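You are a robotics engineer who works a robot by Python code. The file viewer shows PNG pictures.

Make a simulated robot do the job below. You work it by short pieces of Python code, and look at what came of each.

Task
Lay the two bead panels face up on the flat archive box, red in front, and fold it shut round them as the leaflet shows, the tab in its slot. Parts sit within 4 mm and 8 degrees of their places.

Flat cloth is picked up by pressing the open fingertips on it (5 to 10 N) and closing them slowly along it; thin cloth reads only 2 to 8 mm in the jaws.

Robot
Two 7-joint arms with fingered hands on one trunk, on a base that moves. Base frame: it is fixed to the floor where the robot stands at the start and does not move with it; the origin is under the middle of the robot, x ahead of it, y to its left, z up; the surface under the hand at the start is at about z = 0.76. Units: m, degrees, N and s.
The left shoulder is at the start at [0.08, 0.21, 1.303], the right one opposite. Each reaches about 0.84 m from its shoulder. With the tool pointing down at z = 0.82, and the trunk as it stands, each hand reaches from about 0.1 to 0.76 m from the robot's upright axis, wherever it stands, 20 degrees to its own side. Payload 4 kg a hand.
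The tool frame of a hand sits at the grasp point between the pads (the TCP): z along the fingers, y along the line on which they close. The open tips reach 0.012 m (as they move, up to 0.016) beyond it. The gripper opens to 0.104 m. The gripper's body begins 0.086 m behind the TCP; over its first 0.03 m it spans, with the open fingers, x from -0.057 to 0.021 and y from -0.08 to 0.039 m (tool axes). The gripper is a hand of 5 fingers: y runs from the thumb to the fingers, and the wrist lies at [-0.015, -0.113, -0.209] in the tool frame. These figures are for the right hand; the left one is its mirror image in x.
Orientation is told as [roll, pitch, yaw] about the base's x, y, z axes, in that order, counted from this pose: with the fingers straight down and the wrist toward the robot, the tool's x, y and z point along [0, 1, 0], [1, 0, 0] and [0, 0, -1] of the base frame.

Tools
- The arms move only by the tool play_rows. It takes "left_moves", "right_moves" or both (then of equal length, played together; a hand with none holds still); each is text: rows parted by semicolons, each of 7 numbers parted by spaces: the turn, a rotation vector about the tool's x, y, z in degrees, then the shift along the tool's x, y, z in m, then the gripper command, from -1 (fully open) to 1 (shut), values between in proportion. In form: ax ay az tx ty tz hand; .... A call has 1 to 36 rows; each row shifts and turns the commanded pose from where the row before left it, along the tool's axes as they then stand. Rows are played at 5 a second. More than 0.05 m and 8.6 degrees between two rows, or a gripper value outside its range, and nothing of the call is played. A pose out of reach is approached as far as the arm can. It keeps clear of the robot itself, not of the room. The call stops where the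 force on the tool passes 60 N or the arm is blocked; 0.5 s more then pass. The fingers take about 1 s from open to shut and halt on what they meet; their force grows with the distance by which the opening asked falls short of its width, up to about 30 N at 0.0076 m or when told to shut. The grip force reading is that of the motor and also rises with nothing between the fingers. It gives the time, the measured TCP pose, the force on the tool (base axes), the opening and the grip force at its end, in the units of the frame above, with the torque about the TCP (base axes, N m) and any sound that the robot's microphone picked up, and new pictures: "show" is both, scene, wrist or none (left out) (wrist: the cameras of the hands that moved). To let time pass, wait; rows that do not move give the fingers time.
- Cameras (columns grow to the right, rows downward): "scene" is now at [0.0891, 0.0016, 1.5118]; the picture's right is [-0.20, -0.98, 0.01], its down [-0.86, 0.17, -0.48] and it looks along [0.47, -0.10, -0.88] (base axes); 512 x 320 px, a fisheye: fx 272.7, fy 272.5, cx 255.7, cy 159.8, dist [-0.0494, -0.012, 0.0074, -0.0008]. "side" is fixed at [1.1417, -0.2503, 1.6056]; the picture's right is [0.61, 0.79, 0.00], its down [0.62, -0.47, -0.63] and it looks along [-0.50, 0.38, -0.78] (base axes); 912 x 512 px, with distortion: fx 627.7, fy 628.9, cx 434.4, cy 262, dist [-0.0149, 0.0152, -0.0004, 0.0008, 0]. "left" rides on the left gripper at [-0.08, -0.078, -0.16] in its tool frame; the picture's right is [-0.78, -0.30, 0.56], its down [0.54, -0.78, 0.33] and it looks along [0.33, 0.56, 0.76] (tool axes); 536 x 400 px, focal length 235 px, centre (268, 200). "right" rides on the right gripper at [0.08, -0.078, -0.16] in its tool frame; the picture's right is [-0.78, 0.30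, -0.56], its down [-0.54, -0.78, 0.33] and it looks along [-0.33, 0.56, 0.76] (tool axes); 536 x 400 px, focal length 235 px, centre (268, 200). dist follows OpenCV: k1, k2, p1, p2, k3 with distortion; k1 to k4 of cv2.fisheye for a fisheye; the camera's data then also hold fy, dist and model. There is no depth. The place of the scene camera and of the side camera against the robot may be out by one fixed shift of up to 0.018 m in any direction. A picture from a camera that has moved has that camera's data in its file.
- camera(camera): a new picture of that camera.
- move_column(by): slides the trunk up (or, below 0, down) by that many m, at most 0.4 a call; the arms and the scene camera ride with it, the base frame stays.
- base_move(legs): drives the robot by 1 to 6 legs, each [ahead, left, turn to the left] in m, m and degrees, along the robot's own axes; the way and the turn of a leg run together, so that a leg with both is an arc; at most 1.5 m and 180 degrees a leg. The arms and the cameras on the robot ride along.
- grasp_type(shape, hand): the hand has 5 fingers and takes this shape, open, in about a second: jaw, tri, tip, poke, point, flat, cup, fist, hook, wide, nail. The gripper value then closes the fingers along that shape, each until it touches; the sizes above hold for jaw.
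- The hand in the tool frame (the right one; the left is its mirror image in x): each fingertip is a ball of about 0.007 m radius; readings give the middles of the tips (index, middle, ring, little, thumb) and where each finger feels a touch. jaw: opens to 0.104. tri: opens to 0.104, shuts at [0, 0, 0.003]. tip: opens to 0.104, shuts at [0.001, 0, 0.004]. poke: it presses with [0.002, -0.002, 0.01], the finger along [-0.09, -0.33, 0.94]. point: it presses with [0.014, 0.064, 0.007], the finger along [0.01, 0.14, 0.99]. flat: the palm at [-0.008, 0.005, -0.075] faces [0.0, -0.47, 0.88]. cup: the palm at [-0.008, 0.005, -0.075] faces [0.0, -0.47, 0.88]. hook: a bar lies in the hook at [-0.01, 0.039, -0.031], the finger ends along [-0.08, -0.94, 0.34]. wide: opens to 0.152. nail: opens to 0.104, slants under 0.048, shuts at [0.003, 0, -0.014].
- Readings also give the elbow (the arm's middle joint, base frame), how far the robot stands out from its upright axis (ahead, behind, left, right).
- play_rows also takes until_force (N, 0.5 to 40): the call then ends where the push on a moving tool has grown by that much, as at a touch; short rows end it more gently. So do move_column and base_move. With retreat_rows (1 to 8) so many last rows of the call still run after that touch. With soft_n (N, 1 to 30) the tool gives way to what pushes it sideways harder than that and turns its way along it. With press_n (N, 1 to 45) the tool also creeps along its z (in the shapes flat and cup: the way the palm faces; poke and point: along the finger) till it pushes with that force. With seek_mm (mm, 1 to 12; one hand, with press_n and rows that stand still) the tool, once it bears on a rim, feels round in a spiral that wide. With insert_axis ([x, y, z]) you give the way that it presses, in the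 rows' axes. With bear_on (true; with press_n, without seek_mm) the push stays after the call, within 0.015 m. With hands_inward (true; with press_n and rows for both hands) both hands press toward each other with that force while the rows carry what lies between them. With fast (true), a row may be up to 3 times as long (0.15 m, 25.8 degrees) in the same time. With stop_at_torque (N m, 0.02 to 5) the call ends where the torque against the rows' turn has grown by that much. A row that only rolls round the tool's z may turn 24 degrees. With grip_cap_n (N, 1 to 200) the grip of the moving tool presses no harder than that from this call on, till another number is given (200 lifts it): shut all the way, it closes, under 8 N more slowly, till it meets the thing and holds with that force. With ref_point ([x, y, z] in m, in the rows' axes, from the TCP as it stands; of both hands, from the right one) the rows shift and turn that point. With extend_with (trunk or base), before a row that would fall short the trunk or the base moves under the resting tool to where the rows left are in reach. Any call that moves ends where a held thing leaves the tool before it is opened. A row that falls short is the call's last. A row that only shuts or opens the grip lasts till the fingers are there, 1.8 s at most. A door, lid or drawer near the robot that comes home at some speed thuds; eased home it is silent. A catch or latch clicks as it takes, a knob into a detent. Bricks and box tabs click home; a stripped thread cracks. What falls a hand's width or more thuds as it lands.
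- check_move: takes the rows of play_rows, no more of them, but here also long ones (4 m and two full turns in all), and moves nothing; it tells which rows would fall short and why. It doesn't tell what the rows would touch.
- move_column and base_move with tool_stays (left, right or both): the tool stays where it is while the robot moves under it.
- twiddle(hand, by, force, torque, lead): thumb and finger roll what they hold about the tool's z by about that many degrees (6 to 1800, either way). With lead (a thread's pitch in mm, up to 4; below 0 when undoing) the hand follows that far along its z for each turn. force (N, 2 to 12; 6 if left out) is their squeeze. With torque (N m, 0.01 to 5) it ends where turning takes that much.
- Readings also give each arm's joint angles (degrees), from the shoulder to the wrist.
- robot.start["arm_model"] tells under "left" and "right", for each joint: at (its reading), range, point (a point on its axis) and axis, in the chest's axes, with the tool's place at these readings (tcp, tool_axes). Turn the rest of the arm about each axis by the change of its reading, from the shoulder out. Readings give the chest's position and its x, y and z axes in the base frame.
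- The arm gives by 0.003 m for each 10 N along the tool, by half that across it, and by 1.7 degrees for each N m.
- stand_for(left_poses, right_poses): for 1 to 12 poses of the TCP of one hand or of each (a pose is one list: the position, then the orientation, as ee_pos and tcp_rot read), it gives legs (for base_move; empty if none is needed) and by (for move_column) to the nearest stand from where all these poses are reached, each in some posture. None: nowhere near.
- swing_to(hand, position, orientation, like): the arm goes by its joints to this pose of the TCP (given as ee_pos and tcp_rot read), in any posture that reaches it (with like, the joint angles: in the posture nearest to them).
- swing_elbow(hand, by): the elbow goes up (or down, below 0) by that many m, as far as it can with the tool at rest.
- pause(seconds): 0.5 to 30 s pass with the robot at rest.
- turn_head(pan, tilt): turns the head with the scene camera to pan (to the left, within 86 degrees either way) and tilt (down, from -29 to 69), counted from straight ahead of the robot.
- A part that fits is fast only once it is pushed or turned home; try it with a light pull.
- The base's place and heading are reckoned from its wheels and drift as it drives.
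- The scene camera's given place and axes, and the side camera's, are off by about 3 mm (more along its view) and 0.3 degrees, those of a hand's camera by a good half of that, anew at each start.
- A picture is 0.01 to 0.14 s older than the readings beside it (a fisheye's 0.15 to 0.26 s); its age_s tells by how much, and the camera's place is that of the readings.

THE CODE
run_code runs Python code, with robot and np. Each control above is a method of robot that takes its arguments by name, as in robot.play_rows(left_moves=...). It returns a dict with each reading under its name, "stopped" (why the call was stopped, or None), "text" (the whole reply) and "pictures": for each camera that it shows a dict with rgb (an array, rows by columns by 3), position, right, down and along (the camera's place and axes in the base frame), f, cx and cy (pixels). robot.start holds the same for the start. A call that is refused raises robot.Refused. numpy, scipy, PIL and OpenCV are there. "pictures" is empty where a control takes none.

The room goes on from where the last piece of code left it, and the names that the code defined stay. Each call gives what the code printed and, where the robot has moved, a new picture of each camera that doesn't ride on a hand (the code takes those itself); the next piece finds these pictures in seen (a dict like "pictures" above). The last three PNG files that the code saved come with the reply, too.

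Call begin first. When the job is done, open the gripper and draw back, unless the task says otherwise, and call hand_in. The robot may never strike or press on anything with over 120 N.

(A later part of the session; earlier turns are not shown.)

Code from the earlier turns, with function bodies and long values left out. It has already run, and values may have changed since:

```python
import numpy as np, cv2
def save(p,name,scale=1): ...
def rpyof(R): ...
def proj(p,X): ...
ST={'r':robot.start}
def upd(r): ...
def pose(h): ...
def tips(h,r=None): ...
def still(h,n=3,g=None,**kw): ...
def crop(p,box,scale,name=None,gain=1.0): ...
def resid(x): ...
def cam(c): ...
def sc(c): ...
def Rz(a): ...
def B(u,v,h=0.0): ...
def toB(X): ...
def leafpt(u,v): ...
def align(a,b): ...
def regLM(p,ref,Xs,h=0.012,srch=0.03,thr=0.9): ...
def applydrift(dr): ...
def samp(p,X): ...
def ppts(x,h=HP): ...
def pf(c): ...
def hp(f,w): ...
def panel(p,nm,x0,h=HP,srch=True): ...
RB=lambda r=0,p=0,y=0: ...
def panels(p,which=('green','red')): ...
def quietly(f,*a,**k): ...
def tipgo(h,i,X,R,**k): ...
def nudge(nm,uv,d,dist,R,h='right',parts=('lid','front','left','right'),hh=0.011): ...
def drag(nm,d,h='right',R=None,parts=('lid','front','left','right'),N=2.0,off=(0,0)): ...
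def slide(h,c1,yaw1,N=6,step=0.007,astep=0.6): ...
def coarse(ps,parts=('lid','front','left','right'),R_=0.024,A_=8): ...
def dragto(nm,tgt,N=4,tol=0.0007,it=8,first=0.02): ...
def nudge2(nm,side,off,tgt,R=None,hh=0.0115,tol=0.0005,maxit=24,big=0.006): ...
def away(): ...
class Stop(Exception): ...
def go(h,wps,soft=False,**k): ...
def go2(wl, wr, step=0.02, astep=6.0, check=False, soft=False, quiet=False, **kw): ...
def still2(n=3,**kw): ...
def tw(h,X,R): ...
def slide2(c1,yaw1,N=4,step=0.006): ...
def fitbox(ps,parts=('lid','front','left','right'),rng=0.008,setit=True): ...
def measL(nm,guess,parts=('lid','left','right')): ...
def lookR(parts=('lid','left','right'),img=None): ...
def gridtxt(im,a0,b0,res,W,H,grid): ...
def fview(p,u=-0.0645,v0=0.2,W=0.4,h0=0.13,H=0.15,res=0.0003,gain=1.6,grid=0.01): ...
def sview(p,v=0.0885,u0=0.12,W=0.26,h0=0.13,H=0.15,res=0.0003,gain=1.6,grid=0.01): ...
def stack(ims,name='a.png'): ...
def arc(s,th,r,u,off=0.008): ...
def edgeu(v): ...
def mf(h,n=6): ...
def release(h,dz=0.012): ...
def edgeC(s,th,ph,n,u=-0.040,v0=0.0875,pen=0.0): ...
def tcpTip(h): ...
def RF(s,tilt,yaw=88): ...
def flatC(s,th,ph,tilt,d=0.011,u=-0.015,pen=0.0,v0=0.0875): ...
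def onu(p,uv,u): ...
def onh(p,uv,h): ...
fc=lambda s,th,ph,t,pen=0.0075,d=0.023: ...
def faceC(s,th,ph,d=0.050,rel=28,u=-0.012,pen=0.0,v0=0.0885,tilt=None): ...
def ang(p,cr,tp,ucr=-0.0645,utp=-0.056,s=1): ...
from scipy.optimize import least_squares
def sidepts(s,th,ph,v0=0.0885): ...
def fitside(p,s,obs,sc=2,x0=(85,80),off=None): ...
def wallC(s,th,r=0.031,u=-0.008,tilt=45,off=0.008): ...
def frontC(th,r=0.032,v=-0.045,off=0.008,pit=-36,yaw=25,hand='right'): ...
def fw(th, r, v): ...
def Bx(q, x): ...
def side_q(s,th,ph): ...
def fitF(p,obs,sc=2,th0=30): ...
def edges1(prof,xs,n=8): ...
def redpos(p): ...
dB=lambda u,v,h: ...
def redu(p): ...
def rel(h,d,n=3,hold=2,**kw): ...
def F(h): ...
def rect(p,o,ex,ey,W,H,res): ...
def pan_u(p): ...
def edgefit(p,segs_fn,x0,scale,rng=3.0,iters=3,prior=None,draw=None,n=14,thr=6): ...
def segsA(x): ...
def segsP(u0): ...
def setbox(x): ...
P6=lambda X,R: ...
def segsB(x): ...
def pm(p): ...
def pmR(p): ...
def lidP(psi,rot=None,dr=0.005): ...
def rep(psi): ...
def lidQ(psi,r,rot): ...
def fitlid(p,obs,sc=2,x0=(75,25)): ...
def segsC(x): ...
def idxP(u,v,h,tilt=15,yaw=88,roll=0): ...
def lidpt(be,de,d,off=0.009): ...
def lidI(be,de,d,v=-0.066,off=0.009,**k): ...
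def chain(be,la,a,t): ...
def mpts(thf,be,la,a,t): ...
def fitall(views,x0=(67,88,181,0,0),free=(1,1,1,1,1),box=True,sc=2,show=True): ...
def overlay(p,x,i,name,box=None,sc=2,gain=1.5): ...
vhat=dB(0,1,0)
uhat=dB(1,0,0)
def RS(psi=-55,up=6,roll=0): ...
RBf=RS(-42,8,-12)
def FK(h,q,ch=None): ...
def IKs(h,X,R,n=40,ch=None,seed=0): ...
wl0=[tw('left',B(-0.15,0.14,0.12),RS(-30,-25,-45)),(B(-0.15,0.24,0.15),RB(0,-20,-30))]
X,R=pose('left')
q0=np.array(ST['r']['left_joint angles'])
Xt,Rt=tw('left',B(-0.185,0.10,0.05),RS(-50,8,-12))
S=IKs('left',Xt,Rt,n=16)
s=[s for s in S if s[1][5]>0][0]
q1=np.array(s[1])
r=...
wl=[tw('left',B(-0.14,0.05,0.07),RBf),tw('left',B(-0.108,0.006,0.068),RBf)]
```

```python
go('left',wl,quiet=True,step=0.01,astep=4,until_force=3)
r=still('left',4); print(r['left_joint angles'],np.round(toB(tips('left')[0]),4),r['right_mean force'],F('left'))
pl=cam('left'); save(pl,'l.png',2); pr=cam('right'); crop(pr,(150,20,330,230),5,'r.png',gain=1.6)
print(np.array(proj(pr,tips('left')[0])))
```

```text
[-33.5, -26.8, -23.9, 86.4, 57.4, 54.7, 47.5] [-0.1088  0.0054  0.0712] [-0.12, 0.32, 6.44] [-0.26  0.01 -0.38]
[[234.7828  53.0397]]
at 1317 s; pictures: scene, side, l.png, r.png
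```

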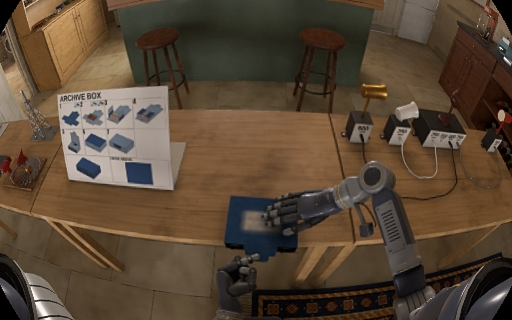

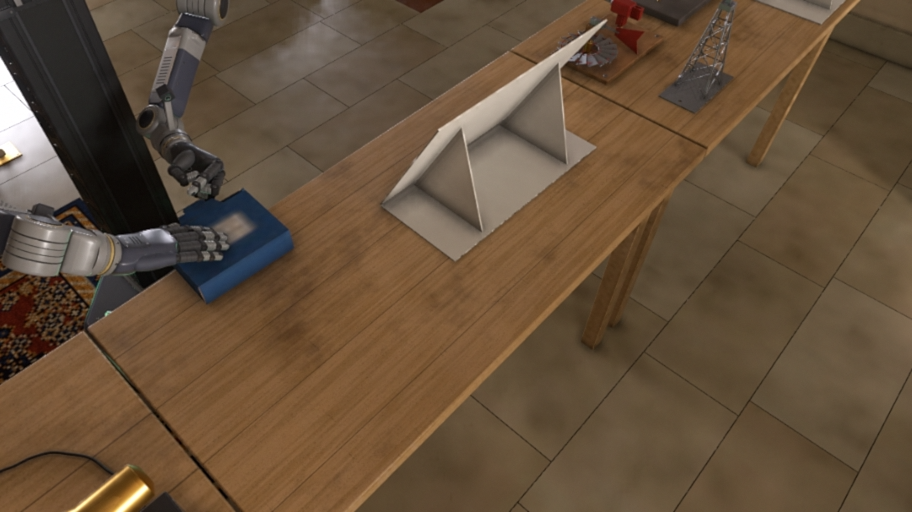

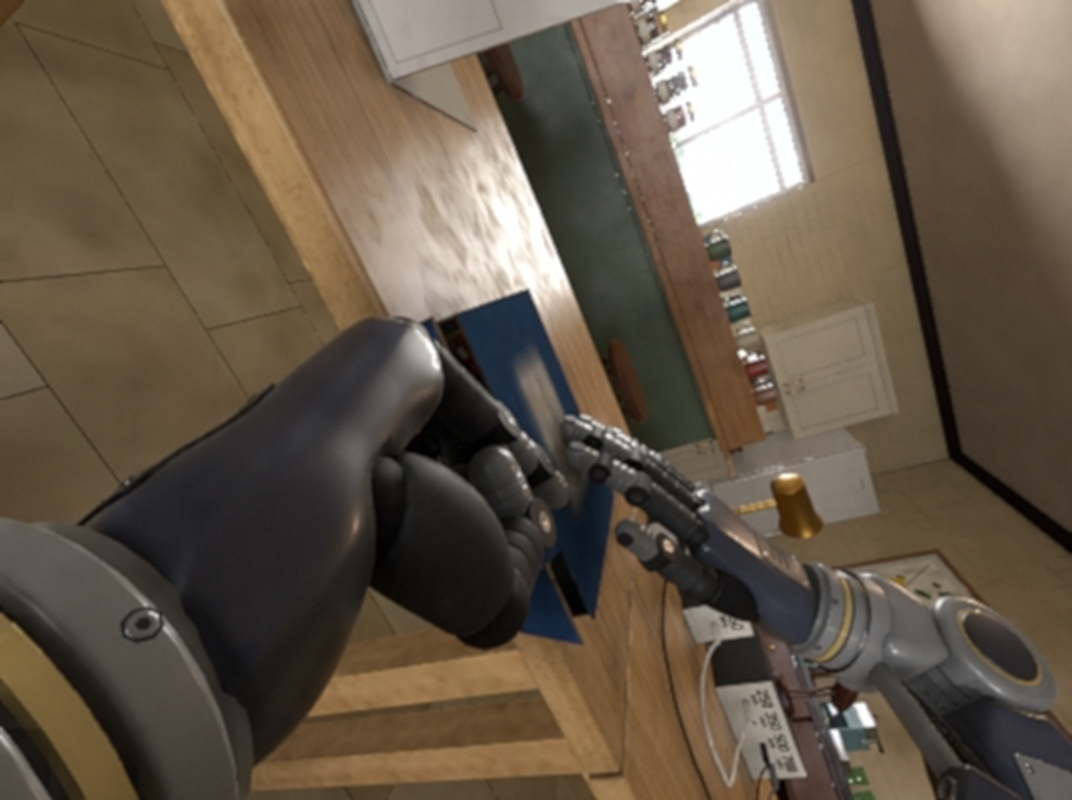

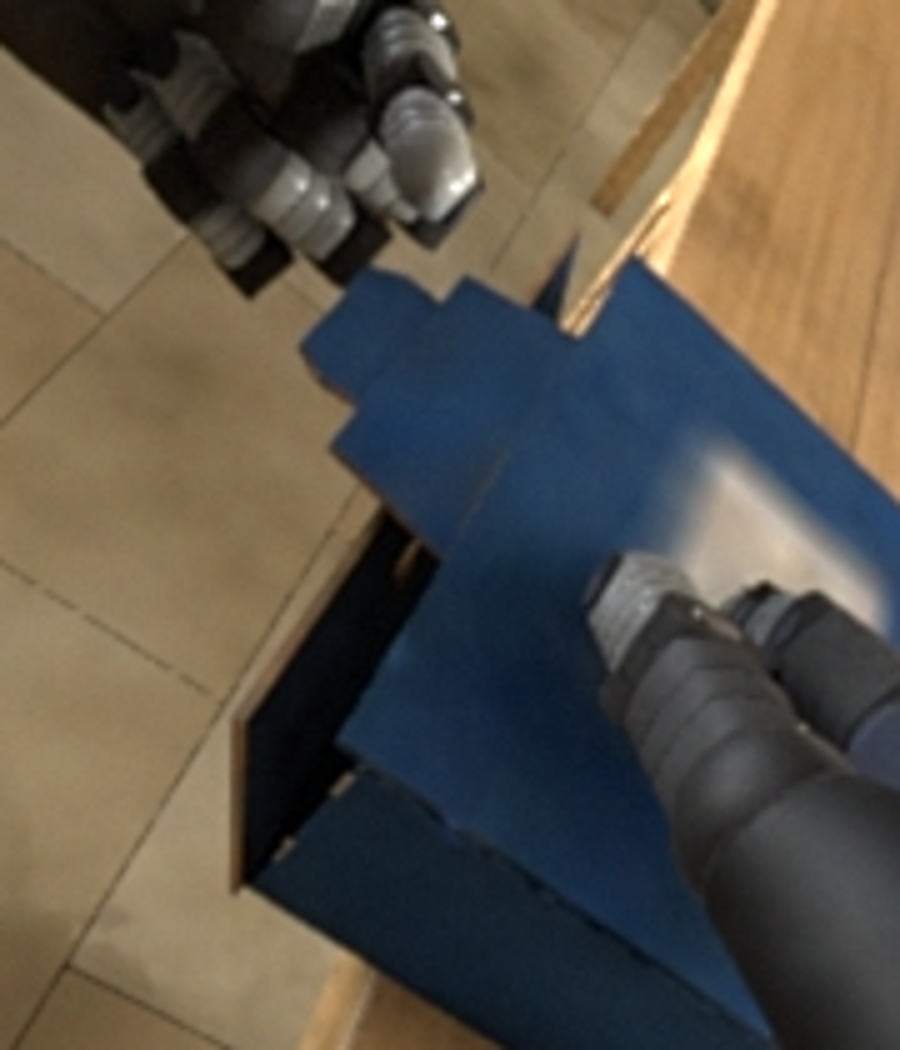

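```python
CB=(150,20,330,230)
def c2(o,cb=CB,sc=5): return {k:(2*(cb[0]+(v[0]+0.5)/sc-0.5),2*(cb[1]+(v[1]+0.5)/sc-0.5)) for k,v in o.items()}
oR=c2(dict(bfr=(240,890),wtr=(240,720),wtl=(577,235),lfr=(336,741),lfl=(636,256),tar=(440,562),tal=(578,338),tbr=(330,445),tbl=(467,277),gar=(356,404),gal=(442,302),gbr=(322,380),gcr=(301,346),gcl=(368,266)))
xa=fitall([(pr,oR)],x0=(67,92,180.5,3,3))
def chainB(x,i=0):
    M=mpts(*x[4:9]); o=x[9+3*i:12+3*i]
    return {k:np.round(toB(Bx((M[k+'l']+M[k+'r'])/2,x[:4])+o)*1000,1) for k in ('wt','lf','tb','gc','sa','sb')}
print(chainB(xa))
def onv(p,uv,v):
    f=least_squares(lambda q:np.array(proj(p,B(q[0],v,q[1]))).ravel()[:2]-np.array(uv),[-0.1,0.04],x_scale=0.001); return np.round(f.x*1000,1)
print('finger seen at',onv(pr,np.array(c2(dict(a=(431,168)))['a'])/2,0.0054),'read',toB(tips('left')[0]))
```

```text
box [ 0.6  0.5 -0.1] front 67.3 back 92.9 lid 180.1 tab 3.5 tongue 2.8 cam off [-0.  -0.  -1.8] rms 0.42
{'wt': array([-82.4,   0.6,  39.5]), 'lf': array([-69.9,   0.6,  45.3]), 'tb': array([-96. ,   0.6,  43.6]), 'gc': array([-110.1,    0.6,   42. ]), 'sa': array([-71.8,   0.6,  14.1]), 'sb': array([-74.5,   0.6,  20.6])}
finger seen at [-108.1   71.7] read [-0.1088  0.0054  0.0712]
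at 1317 s; pictures: none, as the robot has not moved
```

```python
ROOT=np.array([-0.0951,0.0354])
def ballp(g,d=0.0085,root=None):
    root=ROOT if root is None else root; a=np.radians(g)
    rr=0.0007+max(0.007,0.0085*np.sin(a)+0.0045*abs(np.cos(a)))
    return root+d*np.array([-np.cos(a),-np.sin(a)])+rr*np.array([-np.sin(a),np.cos(a)])
def goL(uh,v=0.004,R=None,**k):
    kw=dict(step=0.0015,quiet=True,until_force=4); kw.update(k)
    r=go('left',[tw('left',B(uh[0],v,uh[1]),RBf if R is None else R)],**kw); st=r['stopped']; r=still('left',3)
    print('want',np.round(np.array(uh)*1000,1),'at',np.round(toB(tips('left')[0])*1000,1),'F',np.round([F('left')@uhat,F('left')@vhat,F('left')[2]],1),'Fr',np.round(r['right_mean force'],1),'STOP' if st else '',(r.get('left_touch') or [None])[0]); return st
def shot(name):
    global pr
    pr=cam('right'); crop(pr,CB,5,name,gain=1.6); return pr
goL((-0.106,0.054),step=0.004)
goL((-0.106,0.044)); goL(ballp(35)); p1=shot('r1.png')
goL(ballp(55)); p2=shot('r2.png')
```

```text
want [-106.   54.] at [-105.6    4.5   55.2] F [0.1 0.  0. ] Fr [-0.1 -0.3  6. ]  None
want [-106.   44.] at [-104.9    5.4   44.6] F [-0.1 -0.1  0.9] Fr [0.2 0.1 6.3]  [0.0025, 0.0059, 0.0021]
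want [-107.4   38.1] at [-106.9    4.7   39.4] F [-0.9 -0.2  1.3] Fr [ 0.4 -0.   5.7]  [0.0027, 0.0024, 0.0102]
want [-108.4   34.3] at [-106.5    3.8   33.7] F [-1.   0.1  0.5] Fr [ 0.2 -0.7  6.5]  [0.0035, 0.0078, 0.0041]
at 1327 s; pictures: scene, side, r1.png, r2.png
```

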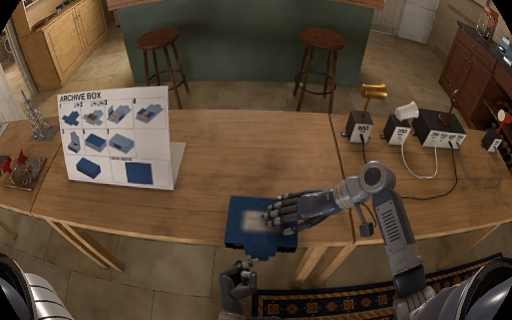

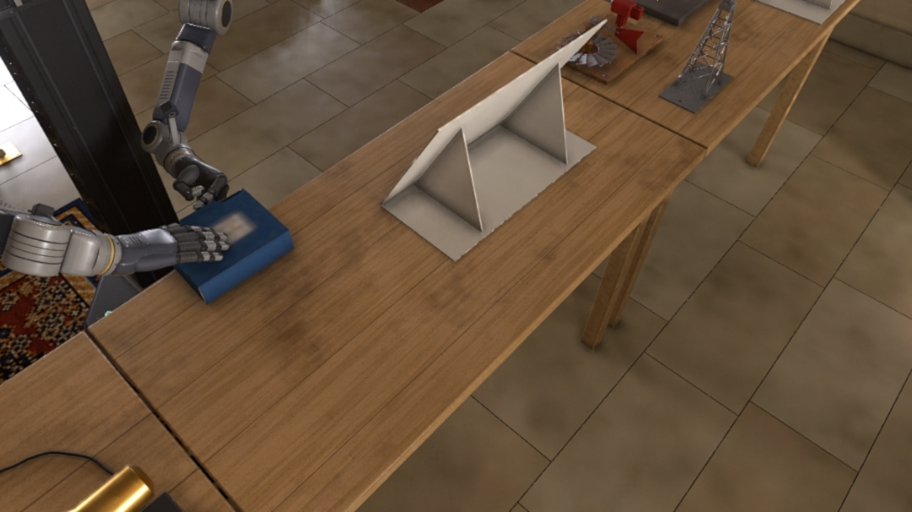

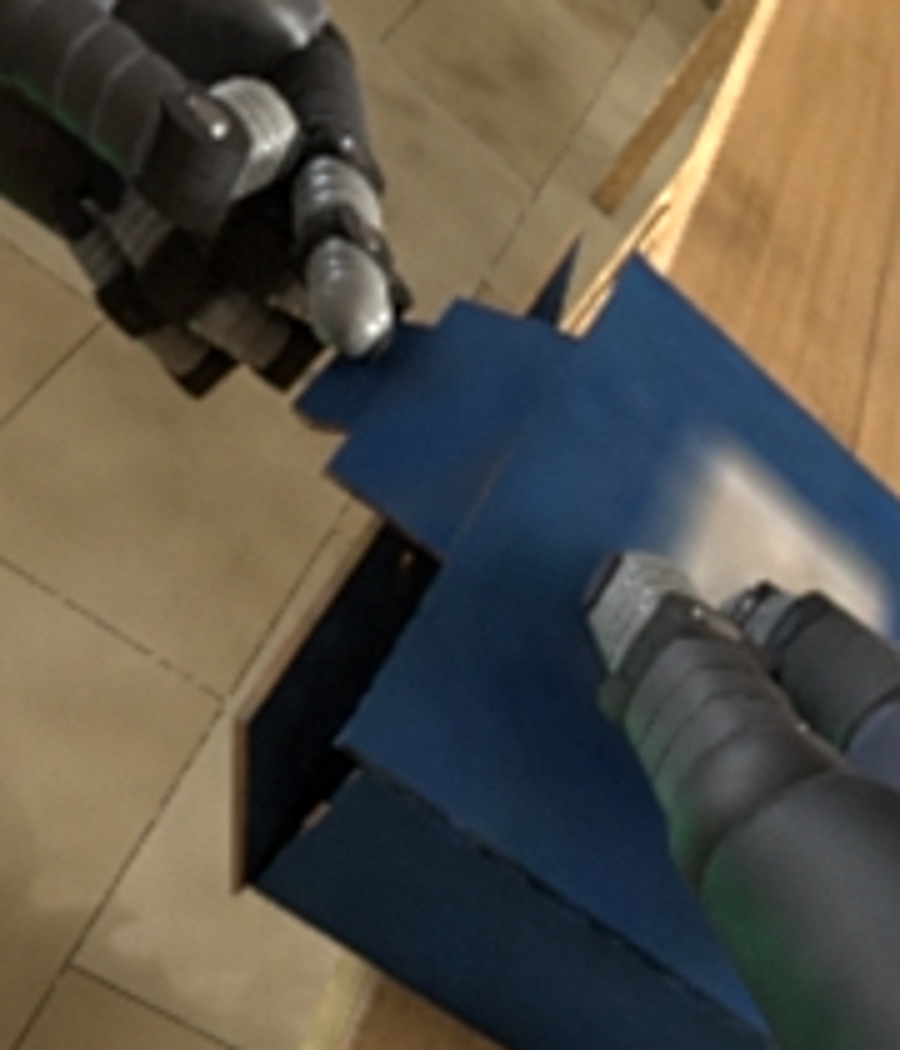

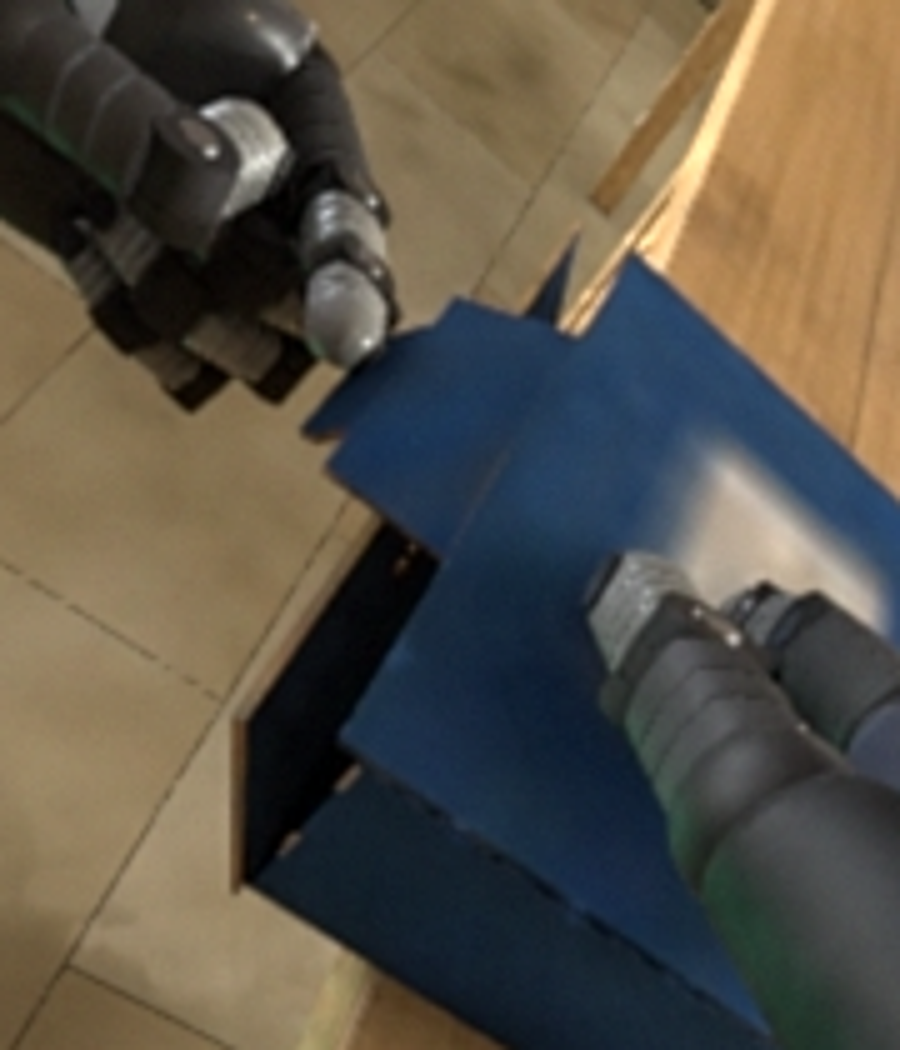

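```python
base=dict(bfr=(239,890),wtr=(239,720),wtl=(577,232),lfr=(338,739),lfl=(634,254),tar=(441,560),tal=(577,337))
xa=fitall([(p2,c2(dict(base,tbr=(324,470),tbl=(458,297),gar=(346,434),gal=(436,325),gbr=(319,440),gcr=(301,432))))],x0=(67,92,180.5,20,35)); print(chainB(xa))
print('finger seen at',onv(p2,np.array(c2(dict(a=(346,312)))['a'])/2,0.0038),'read',toB(tips('left')[0]))
```

```text
box [ 0.2  1.1 -0. ] front 67.4 back 92.5 lid 180.0 tab 16.6 tongue 41.0 cam off [-0.  -0.  -1.8] rms 0.42
{'wt': array([-82.7,   1.1,  39.6]), 'lf': array([-69.9,   1.1,  45.8]), 'tb': array([-95. ,   1.1,  38.3]), 'gc': array([-102.6,    1.1,   26.3]), 'sa': array([-72.1,   1.1,  14.2]), 'sb': array([-74.8,   1.1,  20.7])}
finger seen at [-108.3   40.3] read [-0.1065  0.0038  0.0337]
at 1327 s; pictures: none, as the robot has not moved
```

```python
ROOT=np.array([-0.0953,0.0378])
def ballp(g,d=0.0083,root=None):
    root=ROOT if root is None else root; a=np.radians(g)
    rr=0.0077+0.0006*np.sin(a)**2
    return root+d*np.array([-np.cos(a),-np.sin(a)])+rr*np.array([-np.sin(a),np.cos(a)])
for g in (75,95): goL(ballp(g))
p1=shot('r1.png')
for g in (115,130): goL(ballp(g))
p2=shot('r2.png')
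pl=cam('left'); crop(pl,(200,150,340,330),5,'l.png',gain=1.6)
```

```text
want [-105.4   31.9] at [-112.5    2.9   34.8] F [-0.6 -0.2  0.4] Fr [0.4 0.2 6. ]  [-0.0004, 0.001, 0.0024]
want [-102.8   28.8] at [-107.7    2.2   31.5] F [-1.3 -0.1 -0.1] Fr [0.5 0.2 5.6]  [0.0017, -0.0038, 0.0085]
want [-99.2  26.8] at [-104.9    3.    29. ] F [-1.4 -0.2  0.6] Fr [0.4 0.6 5.7]  [-0.0022, -0.0014, 0.0053]
want [-96.1  26.3] at [-98.4   4.5  27.7] F [-2.5 -0.2  0.1] Fr [1.1 0.8 6. ]  [-0.005, -0.0003, 0.0098]
at 1336 s; pictures: scene, side, r1.png, r2.png, l.png
```

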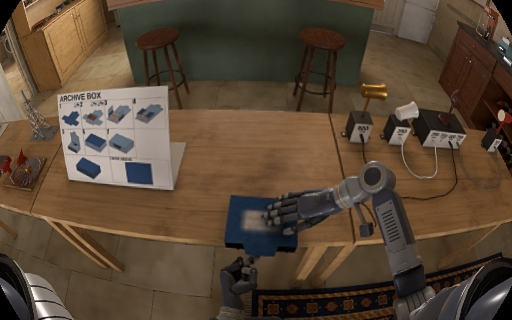

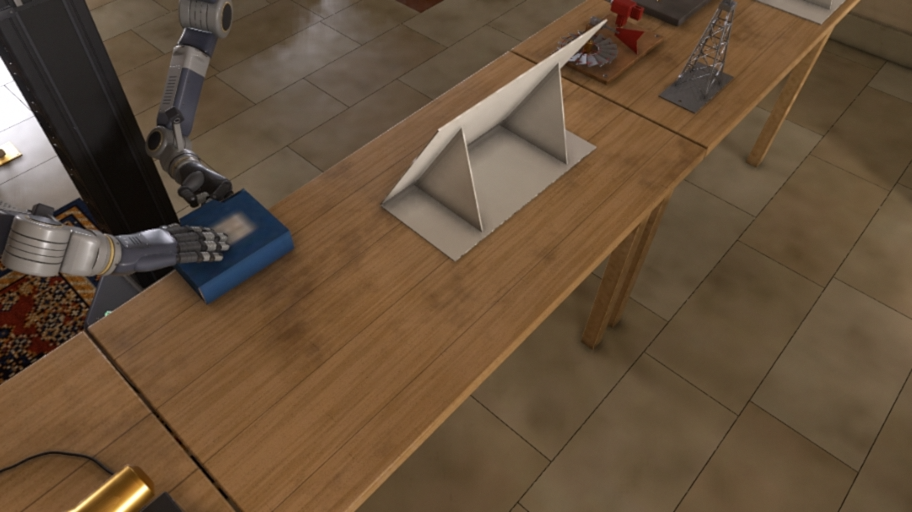

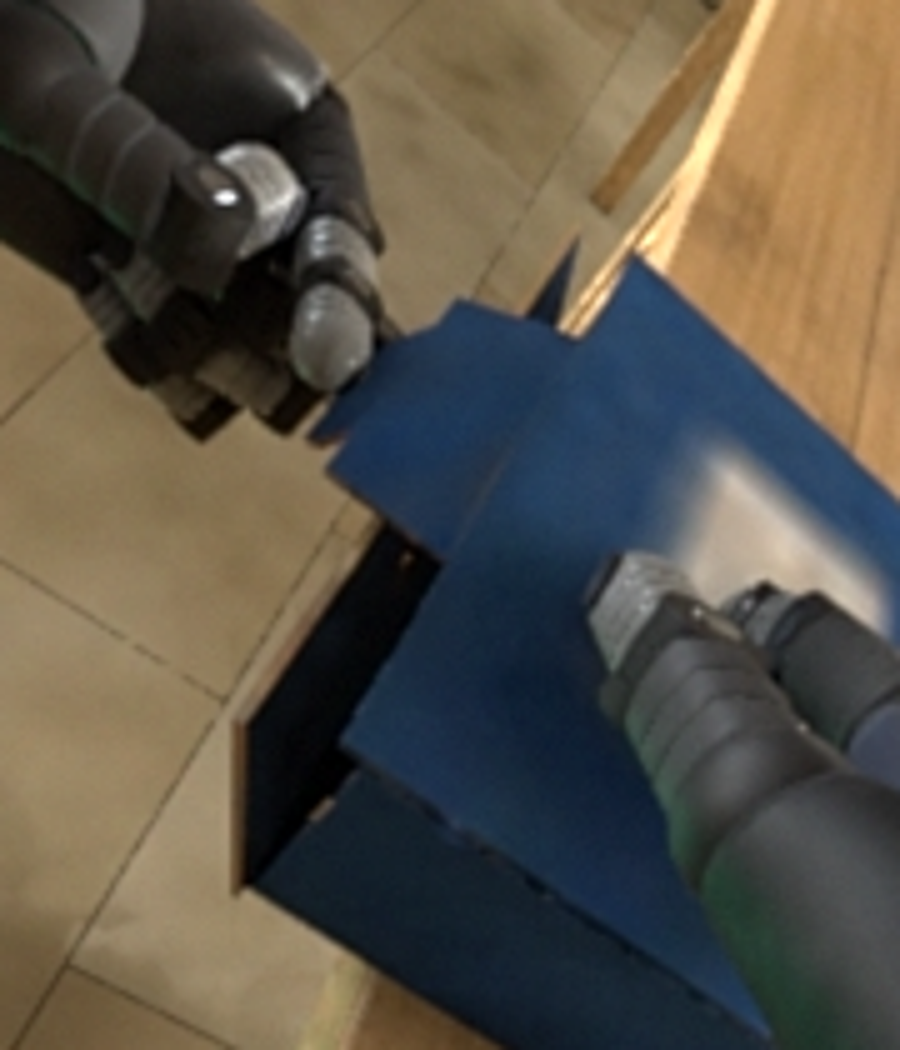

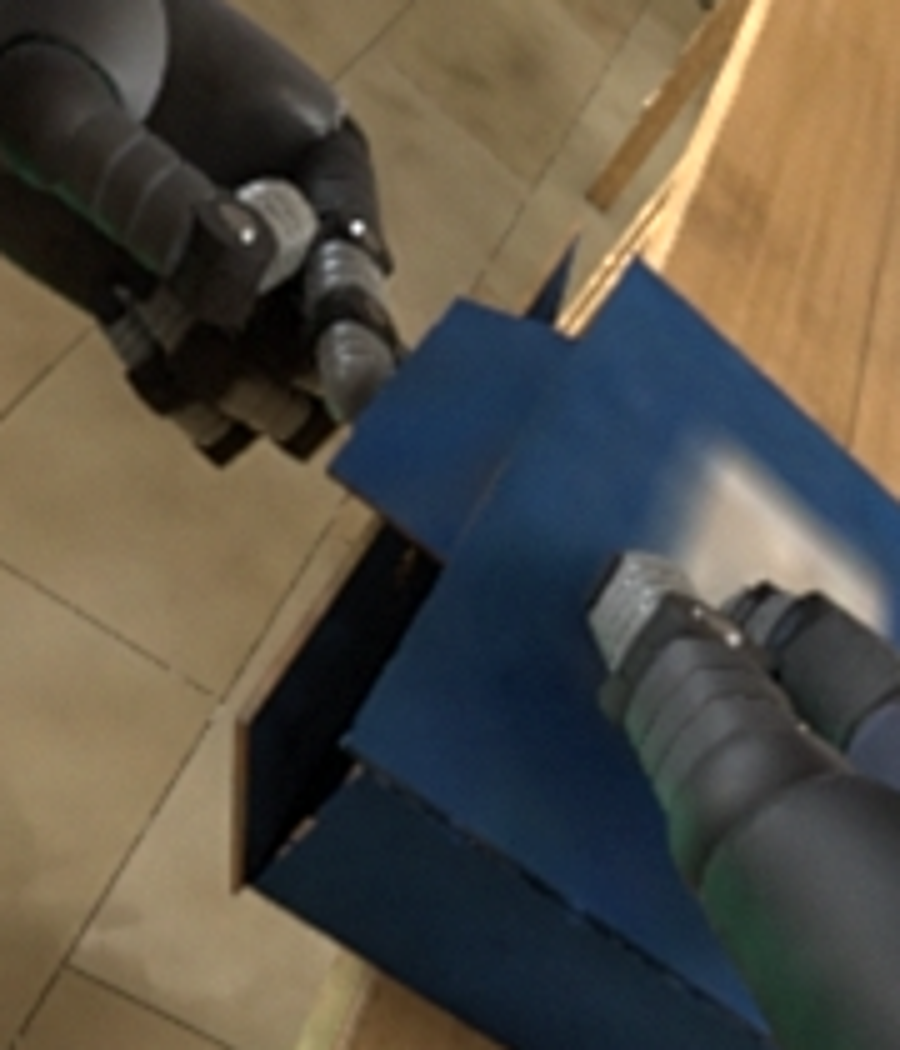

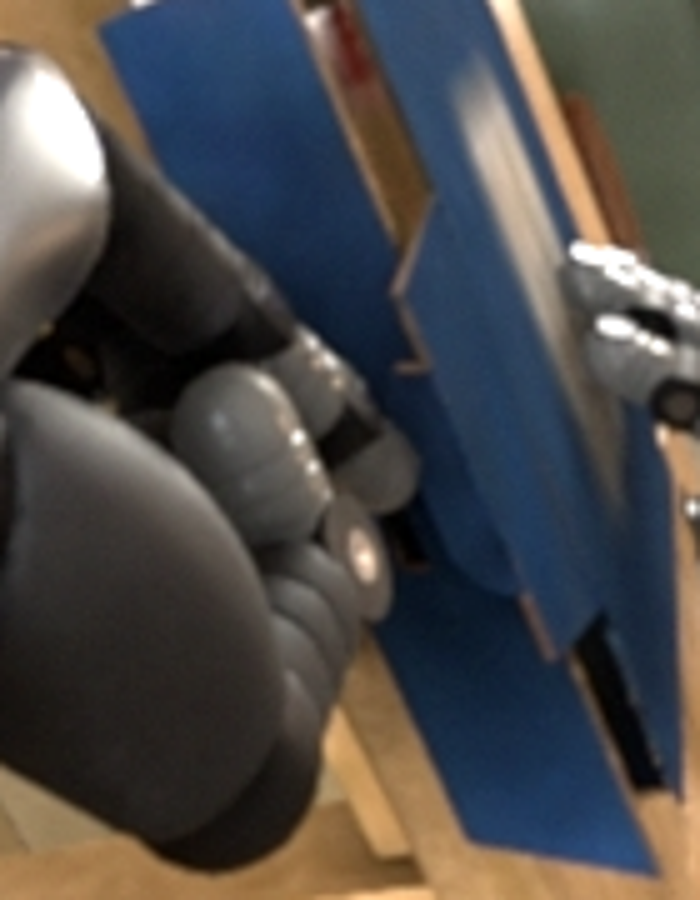

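```python
def relL(du,dh,dv=0,n=3):
    r=rel('left',dB(du,dv,dh),n,3); q=toB(tips('left')[0]); w=np.array([q[0],q[2]])-ROOT; D=np.hypot(*w)
    g=np.degrees(np.arctan2(-w[1],-w[0])+np.arcsin(min(1,0.008/D)))
    print('at',np.round(q*1000,1),'D %.1f g~%.0f'%(D*1000,g),'F',np.round([F('left')@uhat,F('left')@vhat,F('left')[2]],1),'Fr',np.round(r['right_mean force'],1),(r.get('left_touch') or [None])[0],[l for l in r['text'].split('\n') if 'sound' in l or 'heard' in l or 'click' in l]); return g,D,np.linalg.norm(F('left'))
g,D,f=relL(0.0005,-0.0015)
for k in range(4):
    g,D,f=relL(0.0016,-0.0002 if D<0.0115 else (0.0007 if D>0.013 else 0.0002))
    if g>150 or f>4.5: break
p1=shot('r1.png'); pl=cam('left'); crop(pl,(200,150,340,330),5,'l.png',gain=1.6)
```

```text
at [-93.5   5.8  24.3] D 13.6 g~134 F [ 0.2 -0.4 -0. ] Fr [0.9 0.8 5.9] None []
at [-92.4   6.9  24.5] D 13.6 g~138 F [ 0.3  0.1 -0.3] Fr [0.8 0.  6.1] None []
at [-90.3   5.3  26.4] D 12.4 g~154 F [-0.5  0.1 -0.2] Fr [0.4 0.3 6.5] None []
at 1341 s; pictures: scene, side, r1.png, l.png
```

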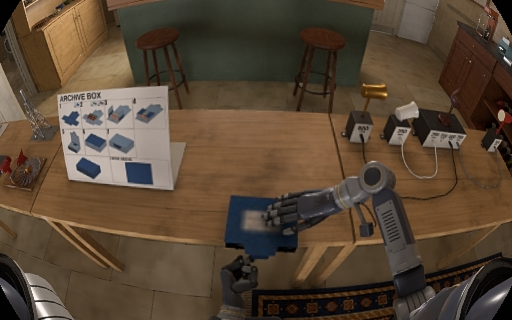

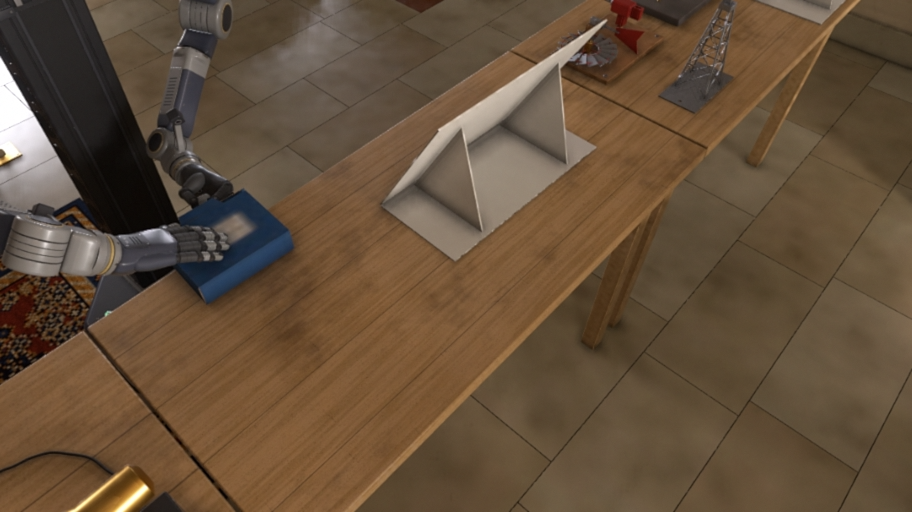

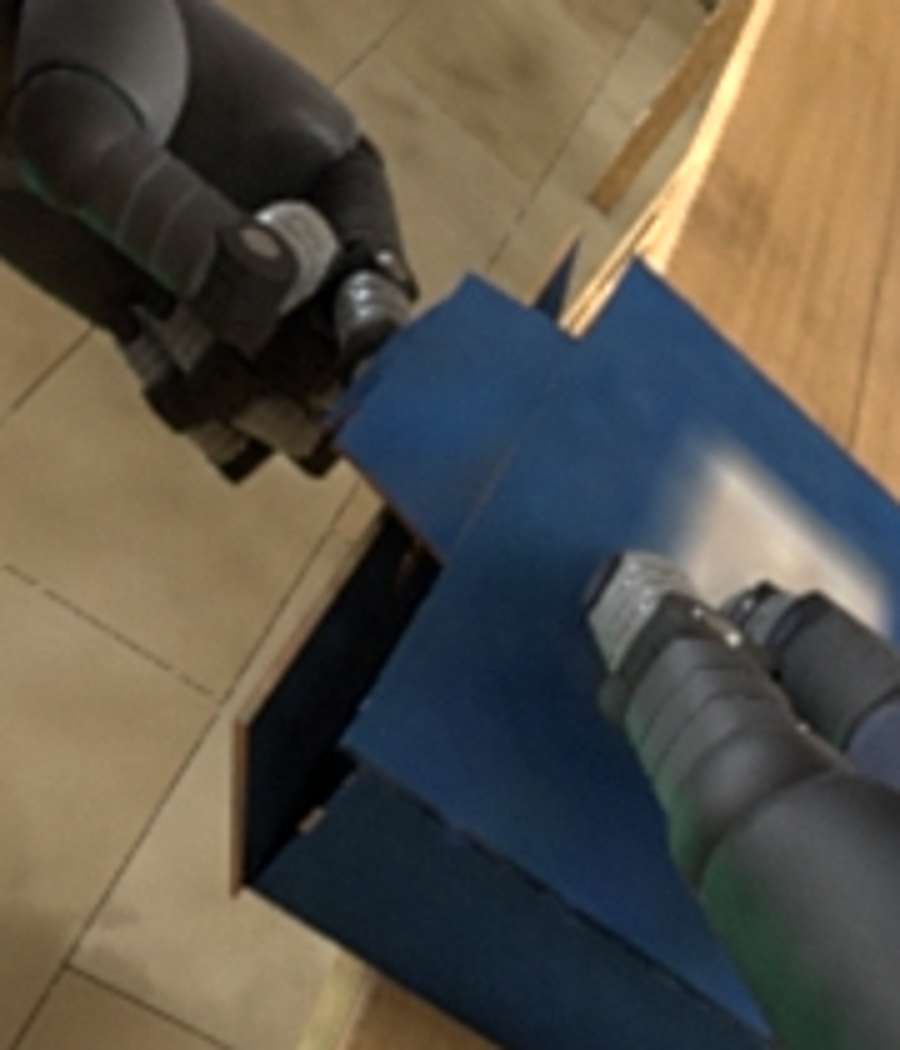

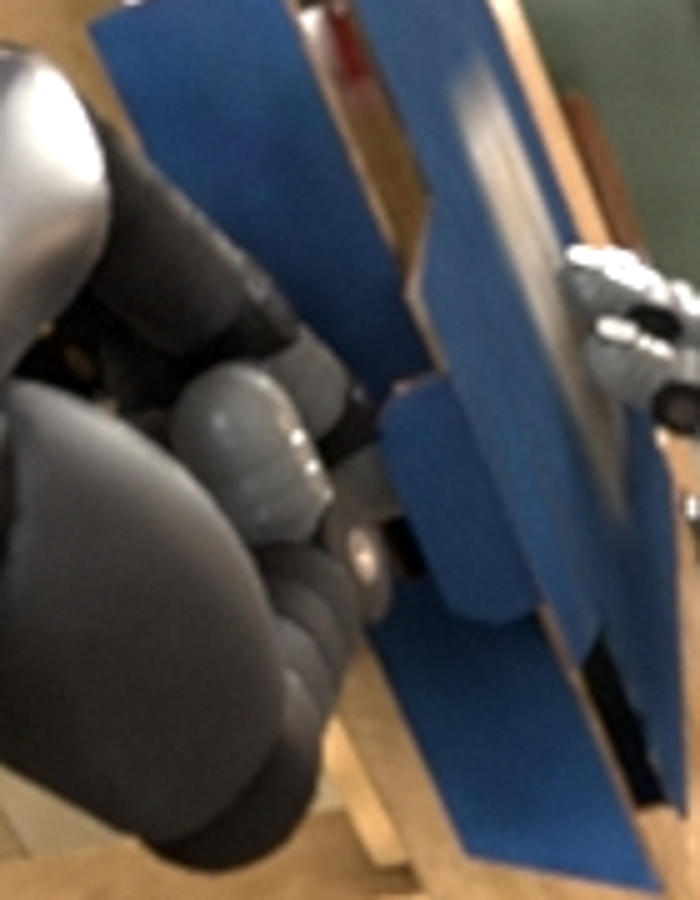

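```python
rel('left',dB(0.0,0,-0.009),4,1); rel('left',dB(-0.03,0.005,-0.002),8,2,until_force=2)
print(toB(tips('left')[0]))
go('left',[tw('left',B(-0.135,0.03,0.015),RBf)],quiet=True,step=0.005)
p1=shot('r1.png'); pl=cam('left'); crop(pl,(220,170,340,330),6,'l.png',gain=1.6)
```

```text
[-0.1198  0.0113  0.0156]
at 1345 s; pictures: scene, side, r1.png, l.png
```

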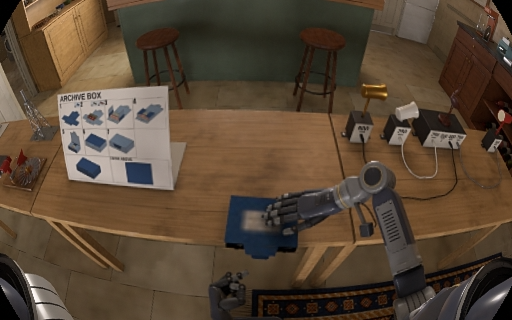

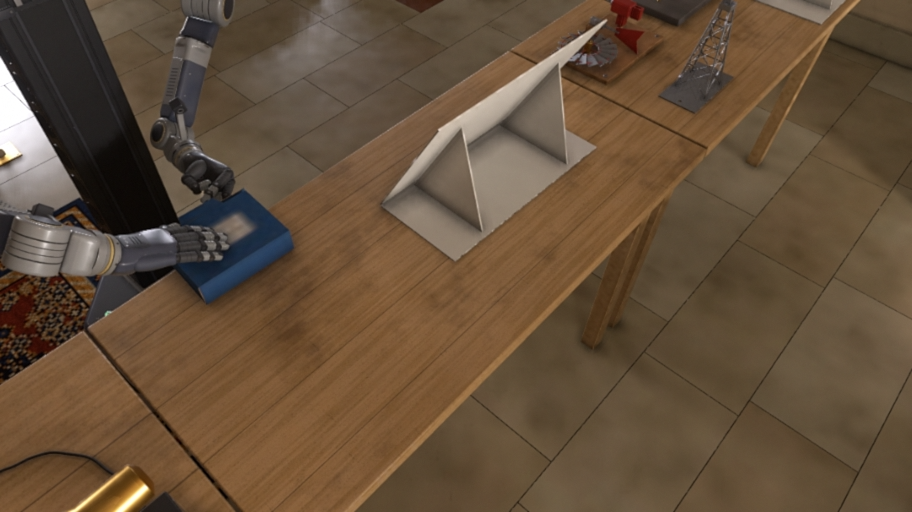

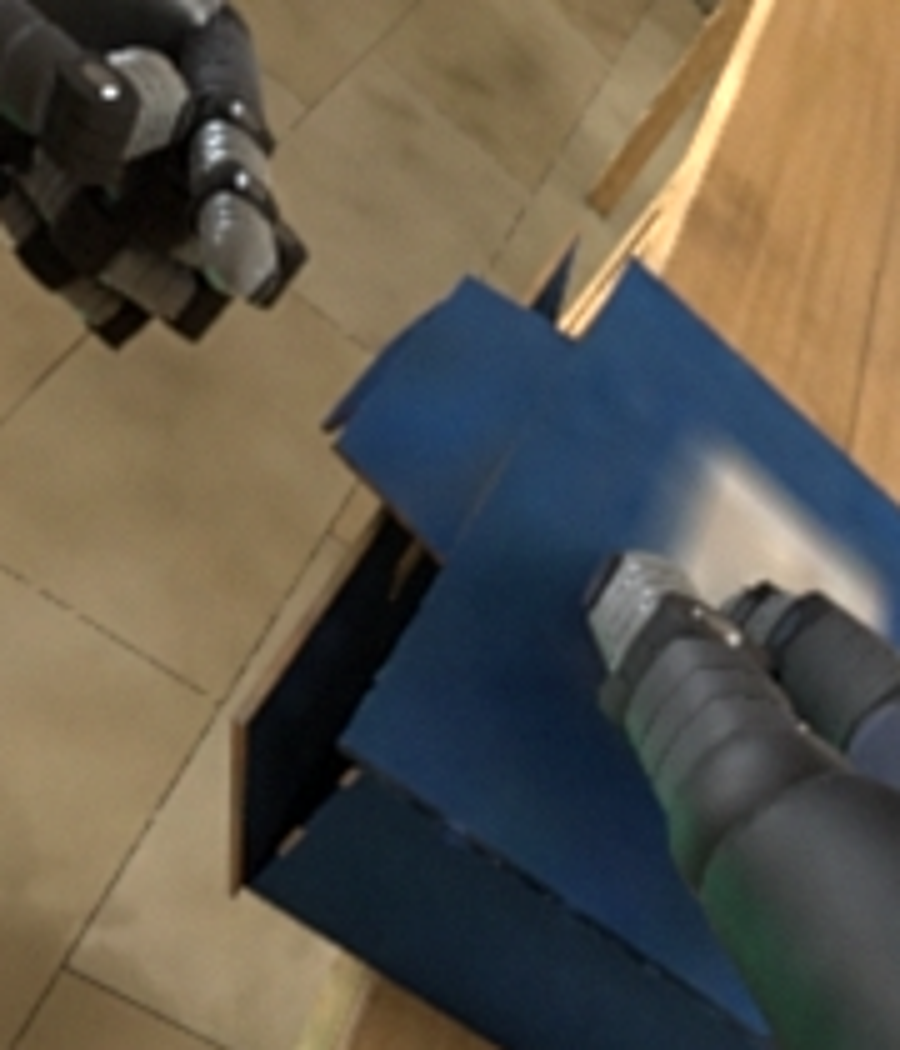

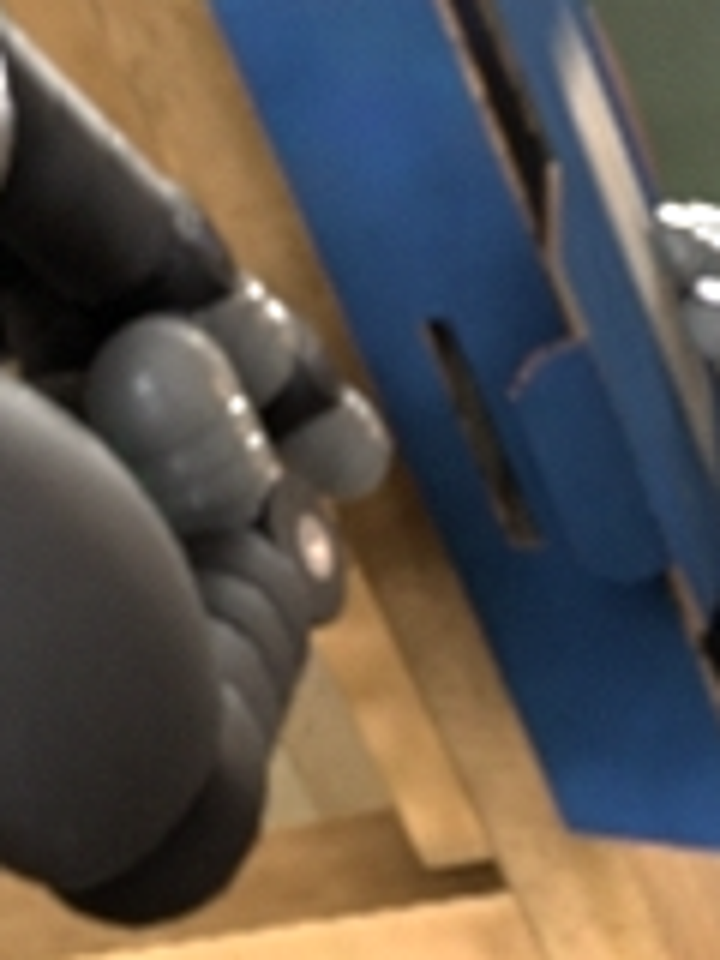

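```python
base=dict(bfr=(239,893),wtr=(239,722),wtl=(577,236),lfr=(338,742),lfl=(636,256),tar=(442,562),tal=(577,339))
oR=c2(dict(base,tbr=(333,444),tbl=(469,275),gcr=(322,430)))
oL=c2(dict(tal=(553,163),tbl=(552,263),gal=(582,340),gbl=(543,352),gcl=(513,392),gar=(672,567),gcr=(586,570),sal=(424,324),sbl=(446,317),sar=(513,546),sbr=(541,541),bfr=(568,828)),(220,170,340,330),6)
xa=fitall([(p1,oR),(pl,oL)],x0=(67,92,180.5,2,70)); print(chainB(xa)); print(chainB(xa,1))
overlay(pl,xa,1,'l.png',(220,170,340,330),6,gain=1.6)
```

```text
box [ 0.4  0.3 -0.2] front 67.1 back 92.6 lid 179.9 tab 2.5 tongue 72.6 cam off [ 0.4  1.2 -1.6 -0.4 -1.2 -0.5] rms 0.47
{'wt': array([-82.2,   1.8,  39.7]), 'lf': array([-69.2,   1.8,  46.1]), 'tb': array([-95.4,   1.9,  45.1]), 'gc': array([-99.1,   1.9,  31.3]), 'sa': array([-71.5,   1.8,  14.3]), 'sb': array([-74.2,   1.8,  20.8])}
{'wt': array([-83.3,  -0.4,  40.7]), 'lf': array([-70.3,  -0.5,  47.2]), 'tb': array([-96.5,  -0.4,  46.1]), 'gc': array([-100.1,   -0.4,   32.4]), 'sa': array([-72.6,  -0.5,  15.4]), 'sb': array([-75.3,  -0.5,  21.9])}
at 1345 s; pictures: l.png
```

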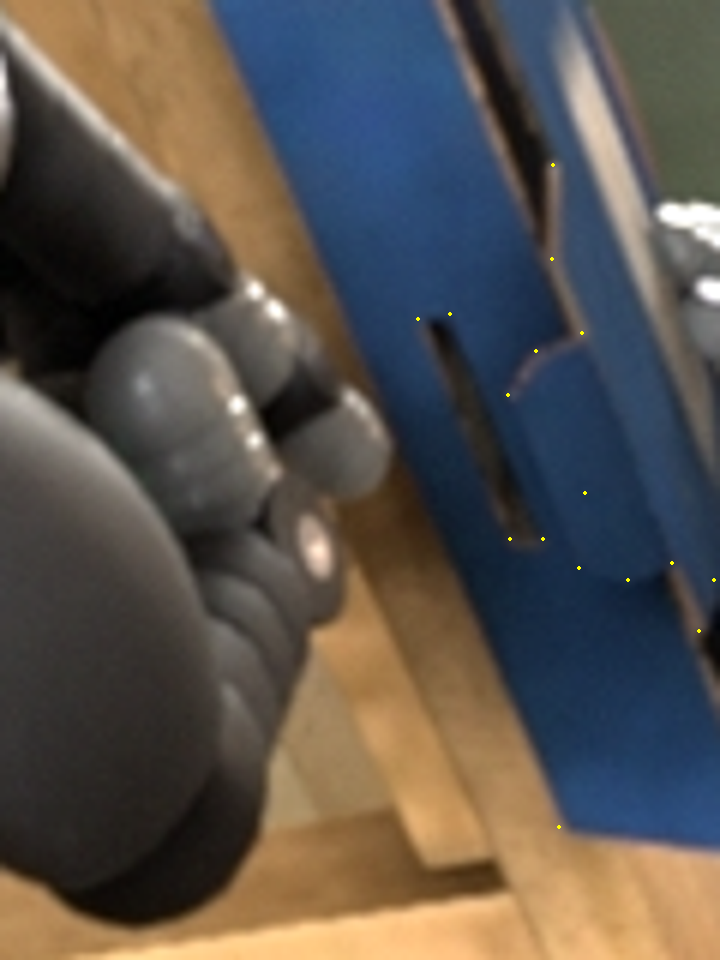

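```python
go('left',[tw('left',B(-0.125,0.004,0.035),RBf)],quiet=True,step=0.004)
for k in range(3):
    r=still('left',4); print(np.round(toB(tips('left')[0])*1000,1),r['left_joint angles'],r['chest position'])
for k in range(7):
    r=rel('left',dB(0.0012,0,0),3,3); print(np.round(toB(tips('left')[0])*1000,1),r['left_joint angles'],np.round(r['left_tcp_rot'],1))
```

```text
[-123.5    5.9   35.4] [-34.7, -24.6, -25.9, 77.7, 56.6, 61.2, 52.4] [-0.0606, -0.1659, 1.1923]
[-123.5    5.7   35.4] [-34.7, -24.6, -25.9, 77.7, 56.6, 61.2, 52.4] [-0.0607, -0.1661, 1.1923]
[-123.4    5.8   35.4] [-34.7, -24.6, -25.9, 77.7, 56.6, 61.2, 52.4] [-0.0606, -0.166, 1.1923]
[-122.2    7.8   34.6] [-34.7, -24.5, -25.7, 77.8, 56.6, 61.0, 52.3] [-98.3  11.7  53.2]
[-121.2    7.5   33.6] [-34.7, -24.4, -25.6, 77.6, 56.6, 60.9, 52.5] [-98.4  11.7  53.1]
[-120.5    5.8   35.1] [-34.7, -24.3, -25.4, 77.7, 56.6, 60.7, 52.4] [-98.4  11.7  53. ]
[-120.     7.1   36.2] [-34.7, -24.2, -25.3, 77.7, 56.6, 60.5, 52.4] [-98.4  11.7  53. ]
[-119.4    6.6   36. ] [-34.7, -24.2, -25.2, 77.8, 56.6, 60.3, 52.4] [-98.4  11.7  53. ]
[-116.7    6.5   33.9] [-34.6, -23.8, -25.1, 77.6, 56.7, 60.1, 52.4] [-98.4  11.7  53. ]
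[-115.3    6.6   35.2] [-34.6, -23.7, -24.9, 77.6, 56.7, 59.9, 52.4] [-98.4  11.7  53. ]
at 1360 s; pictures: scene, side
```

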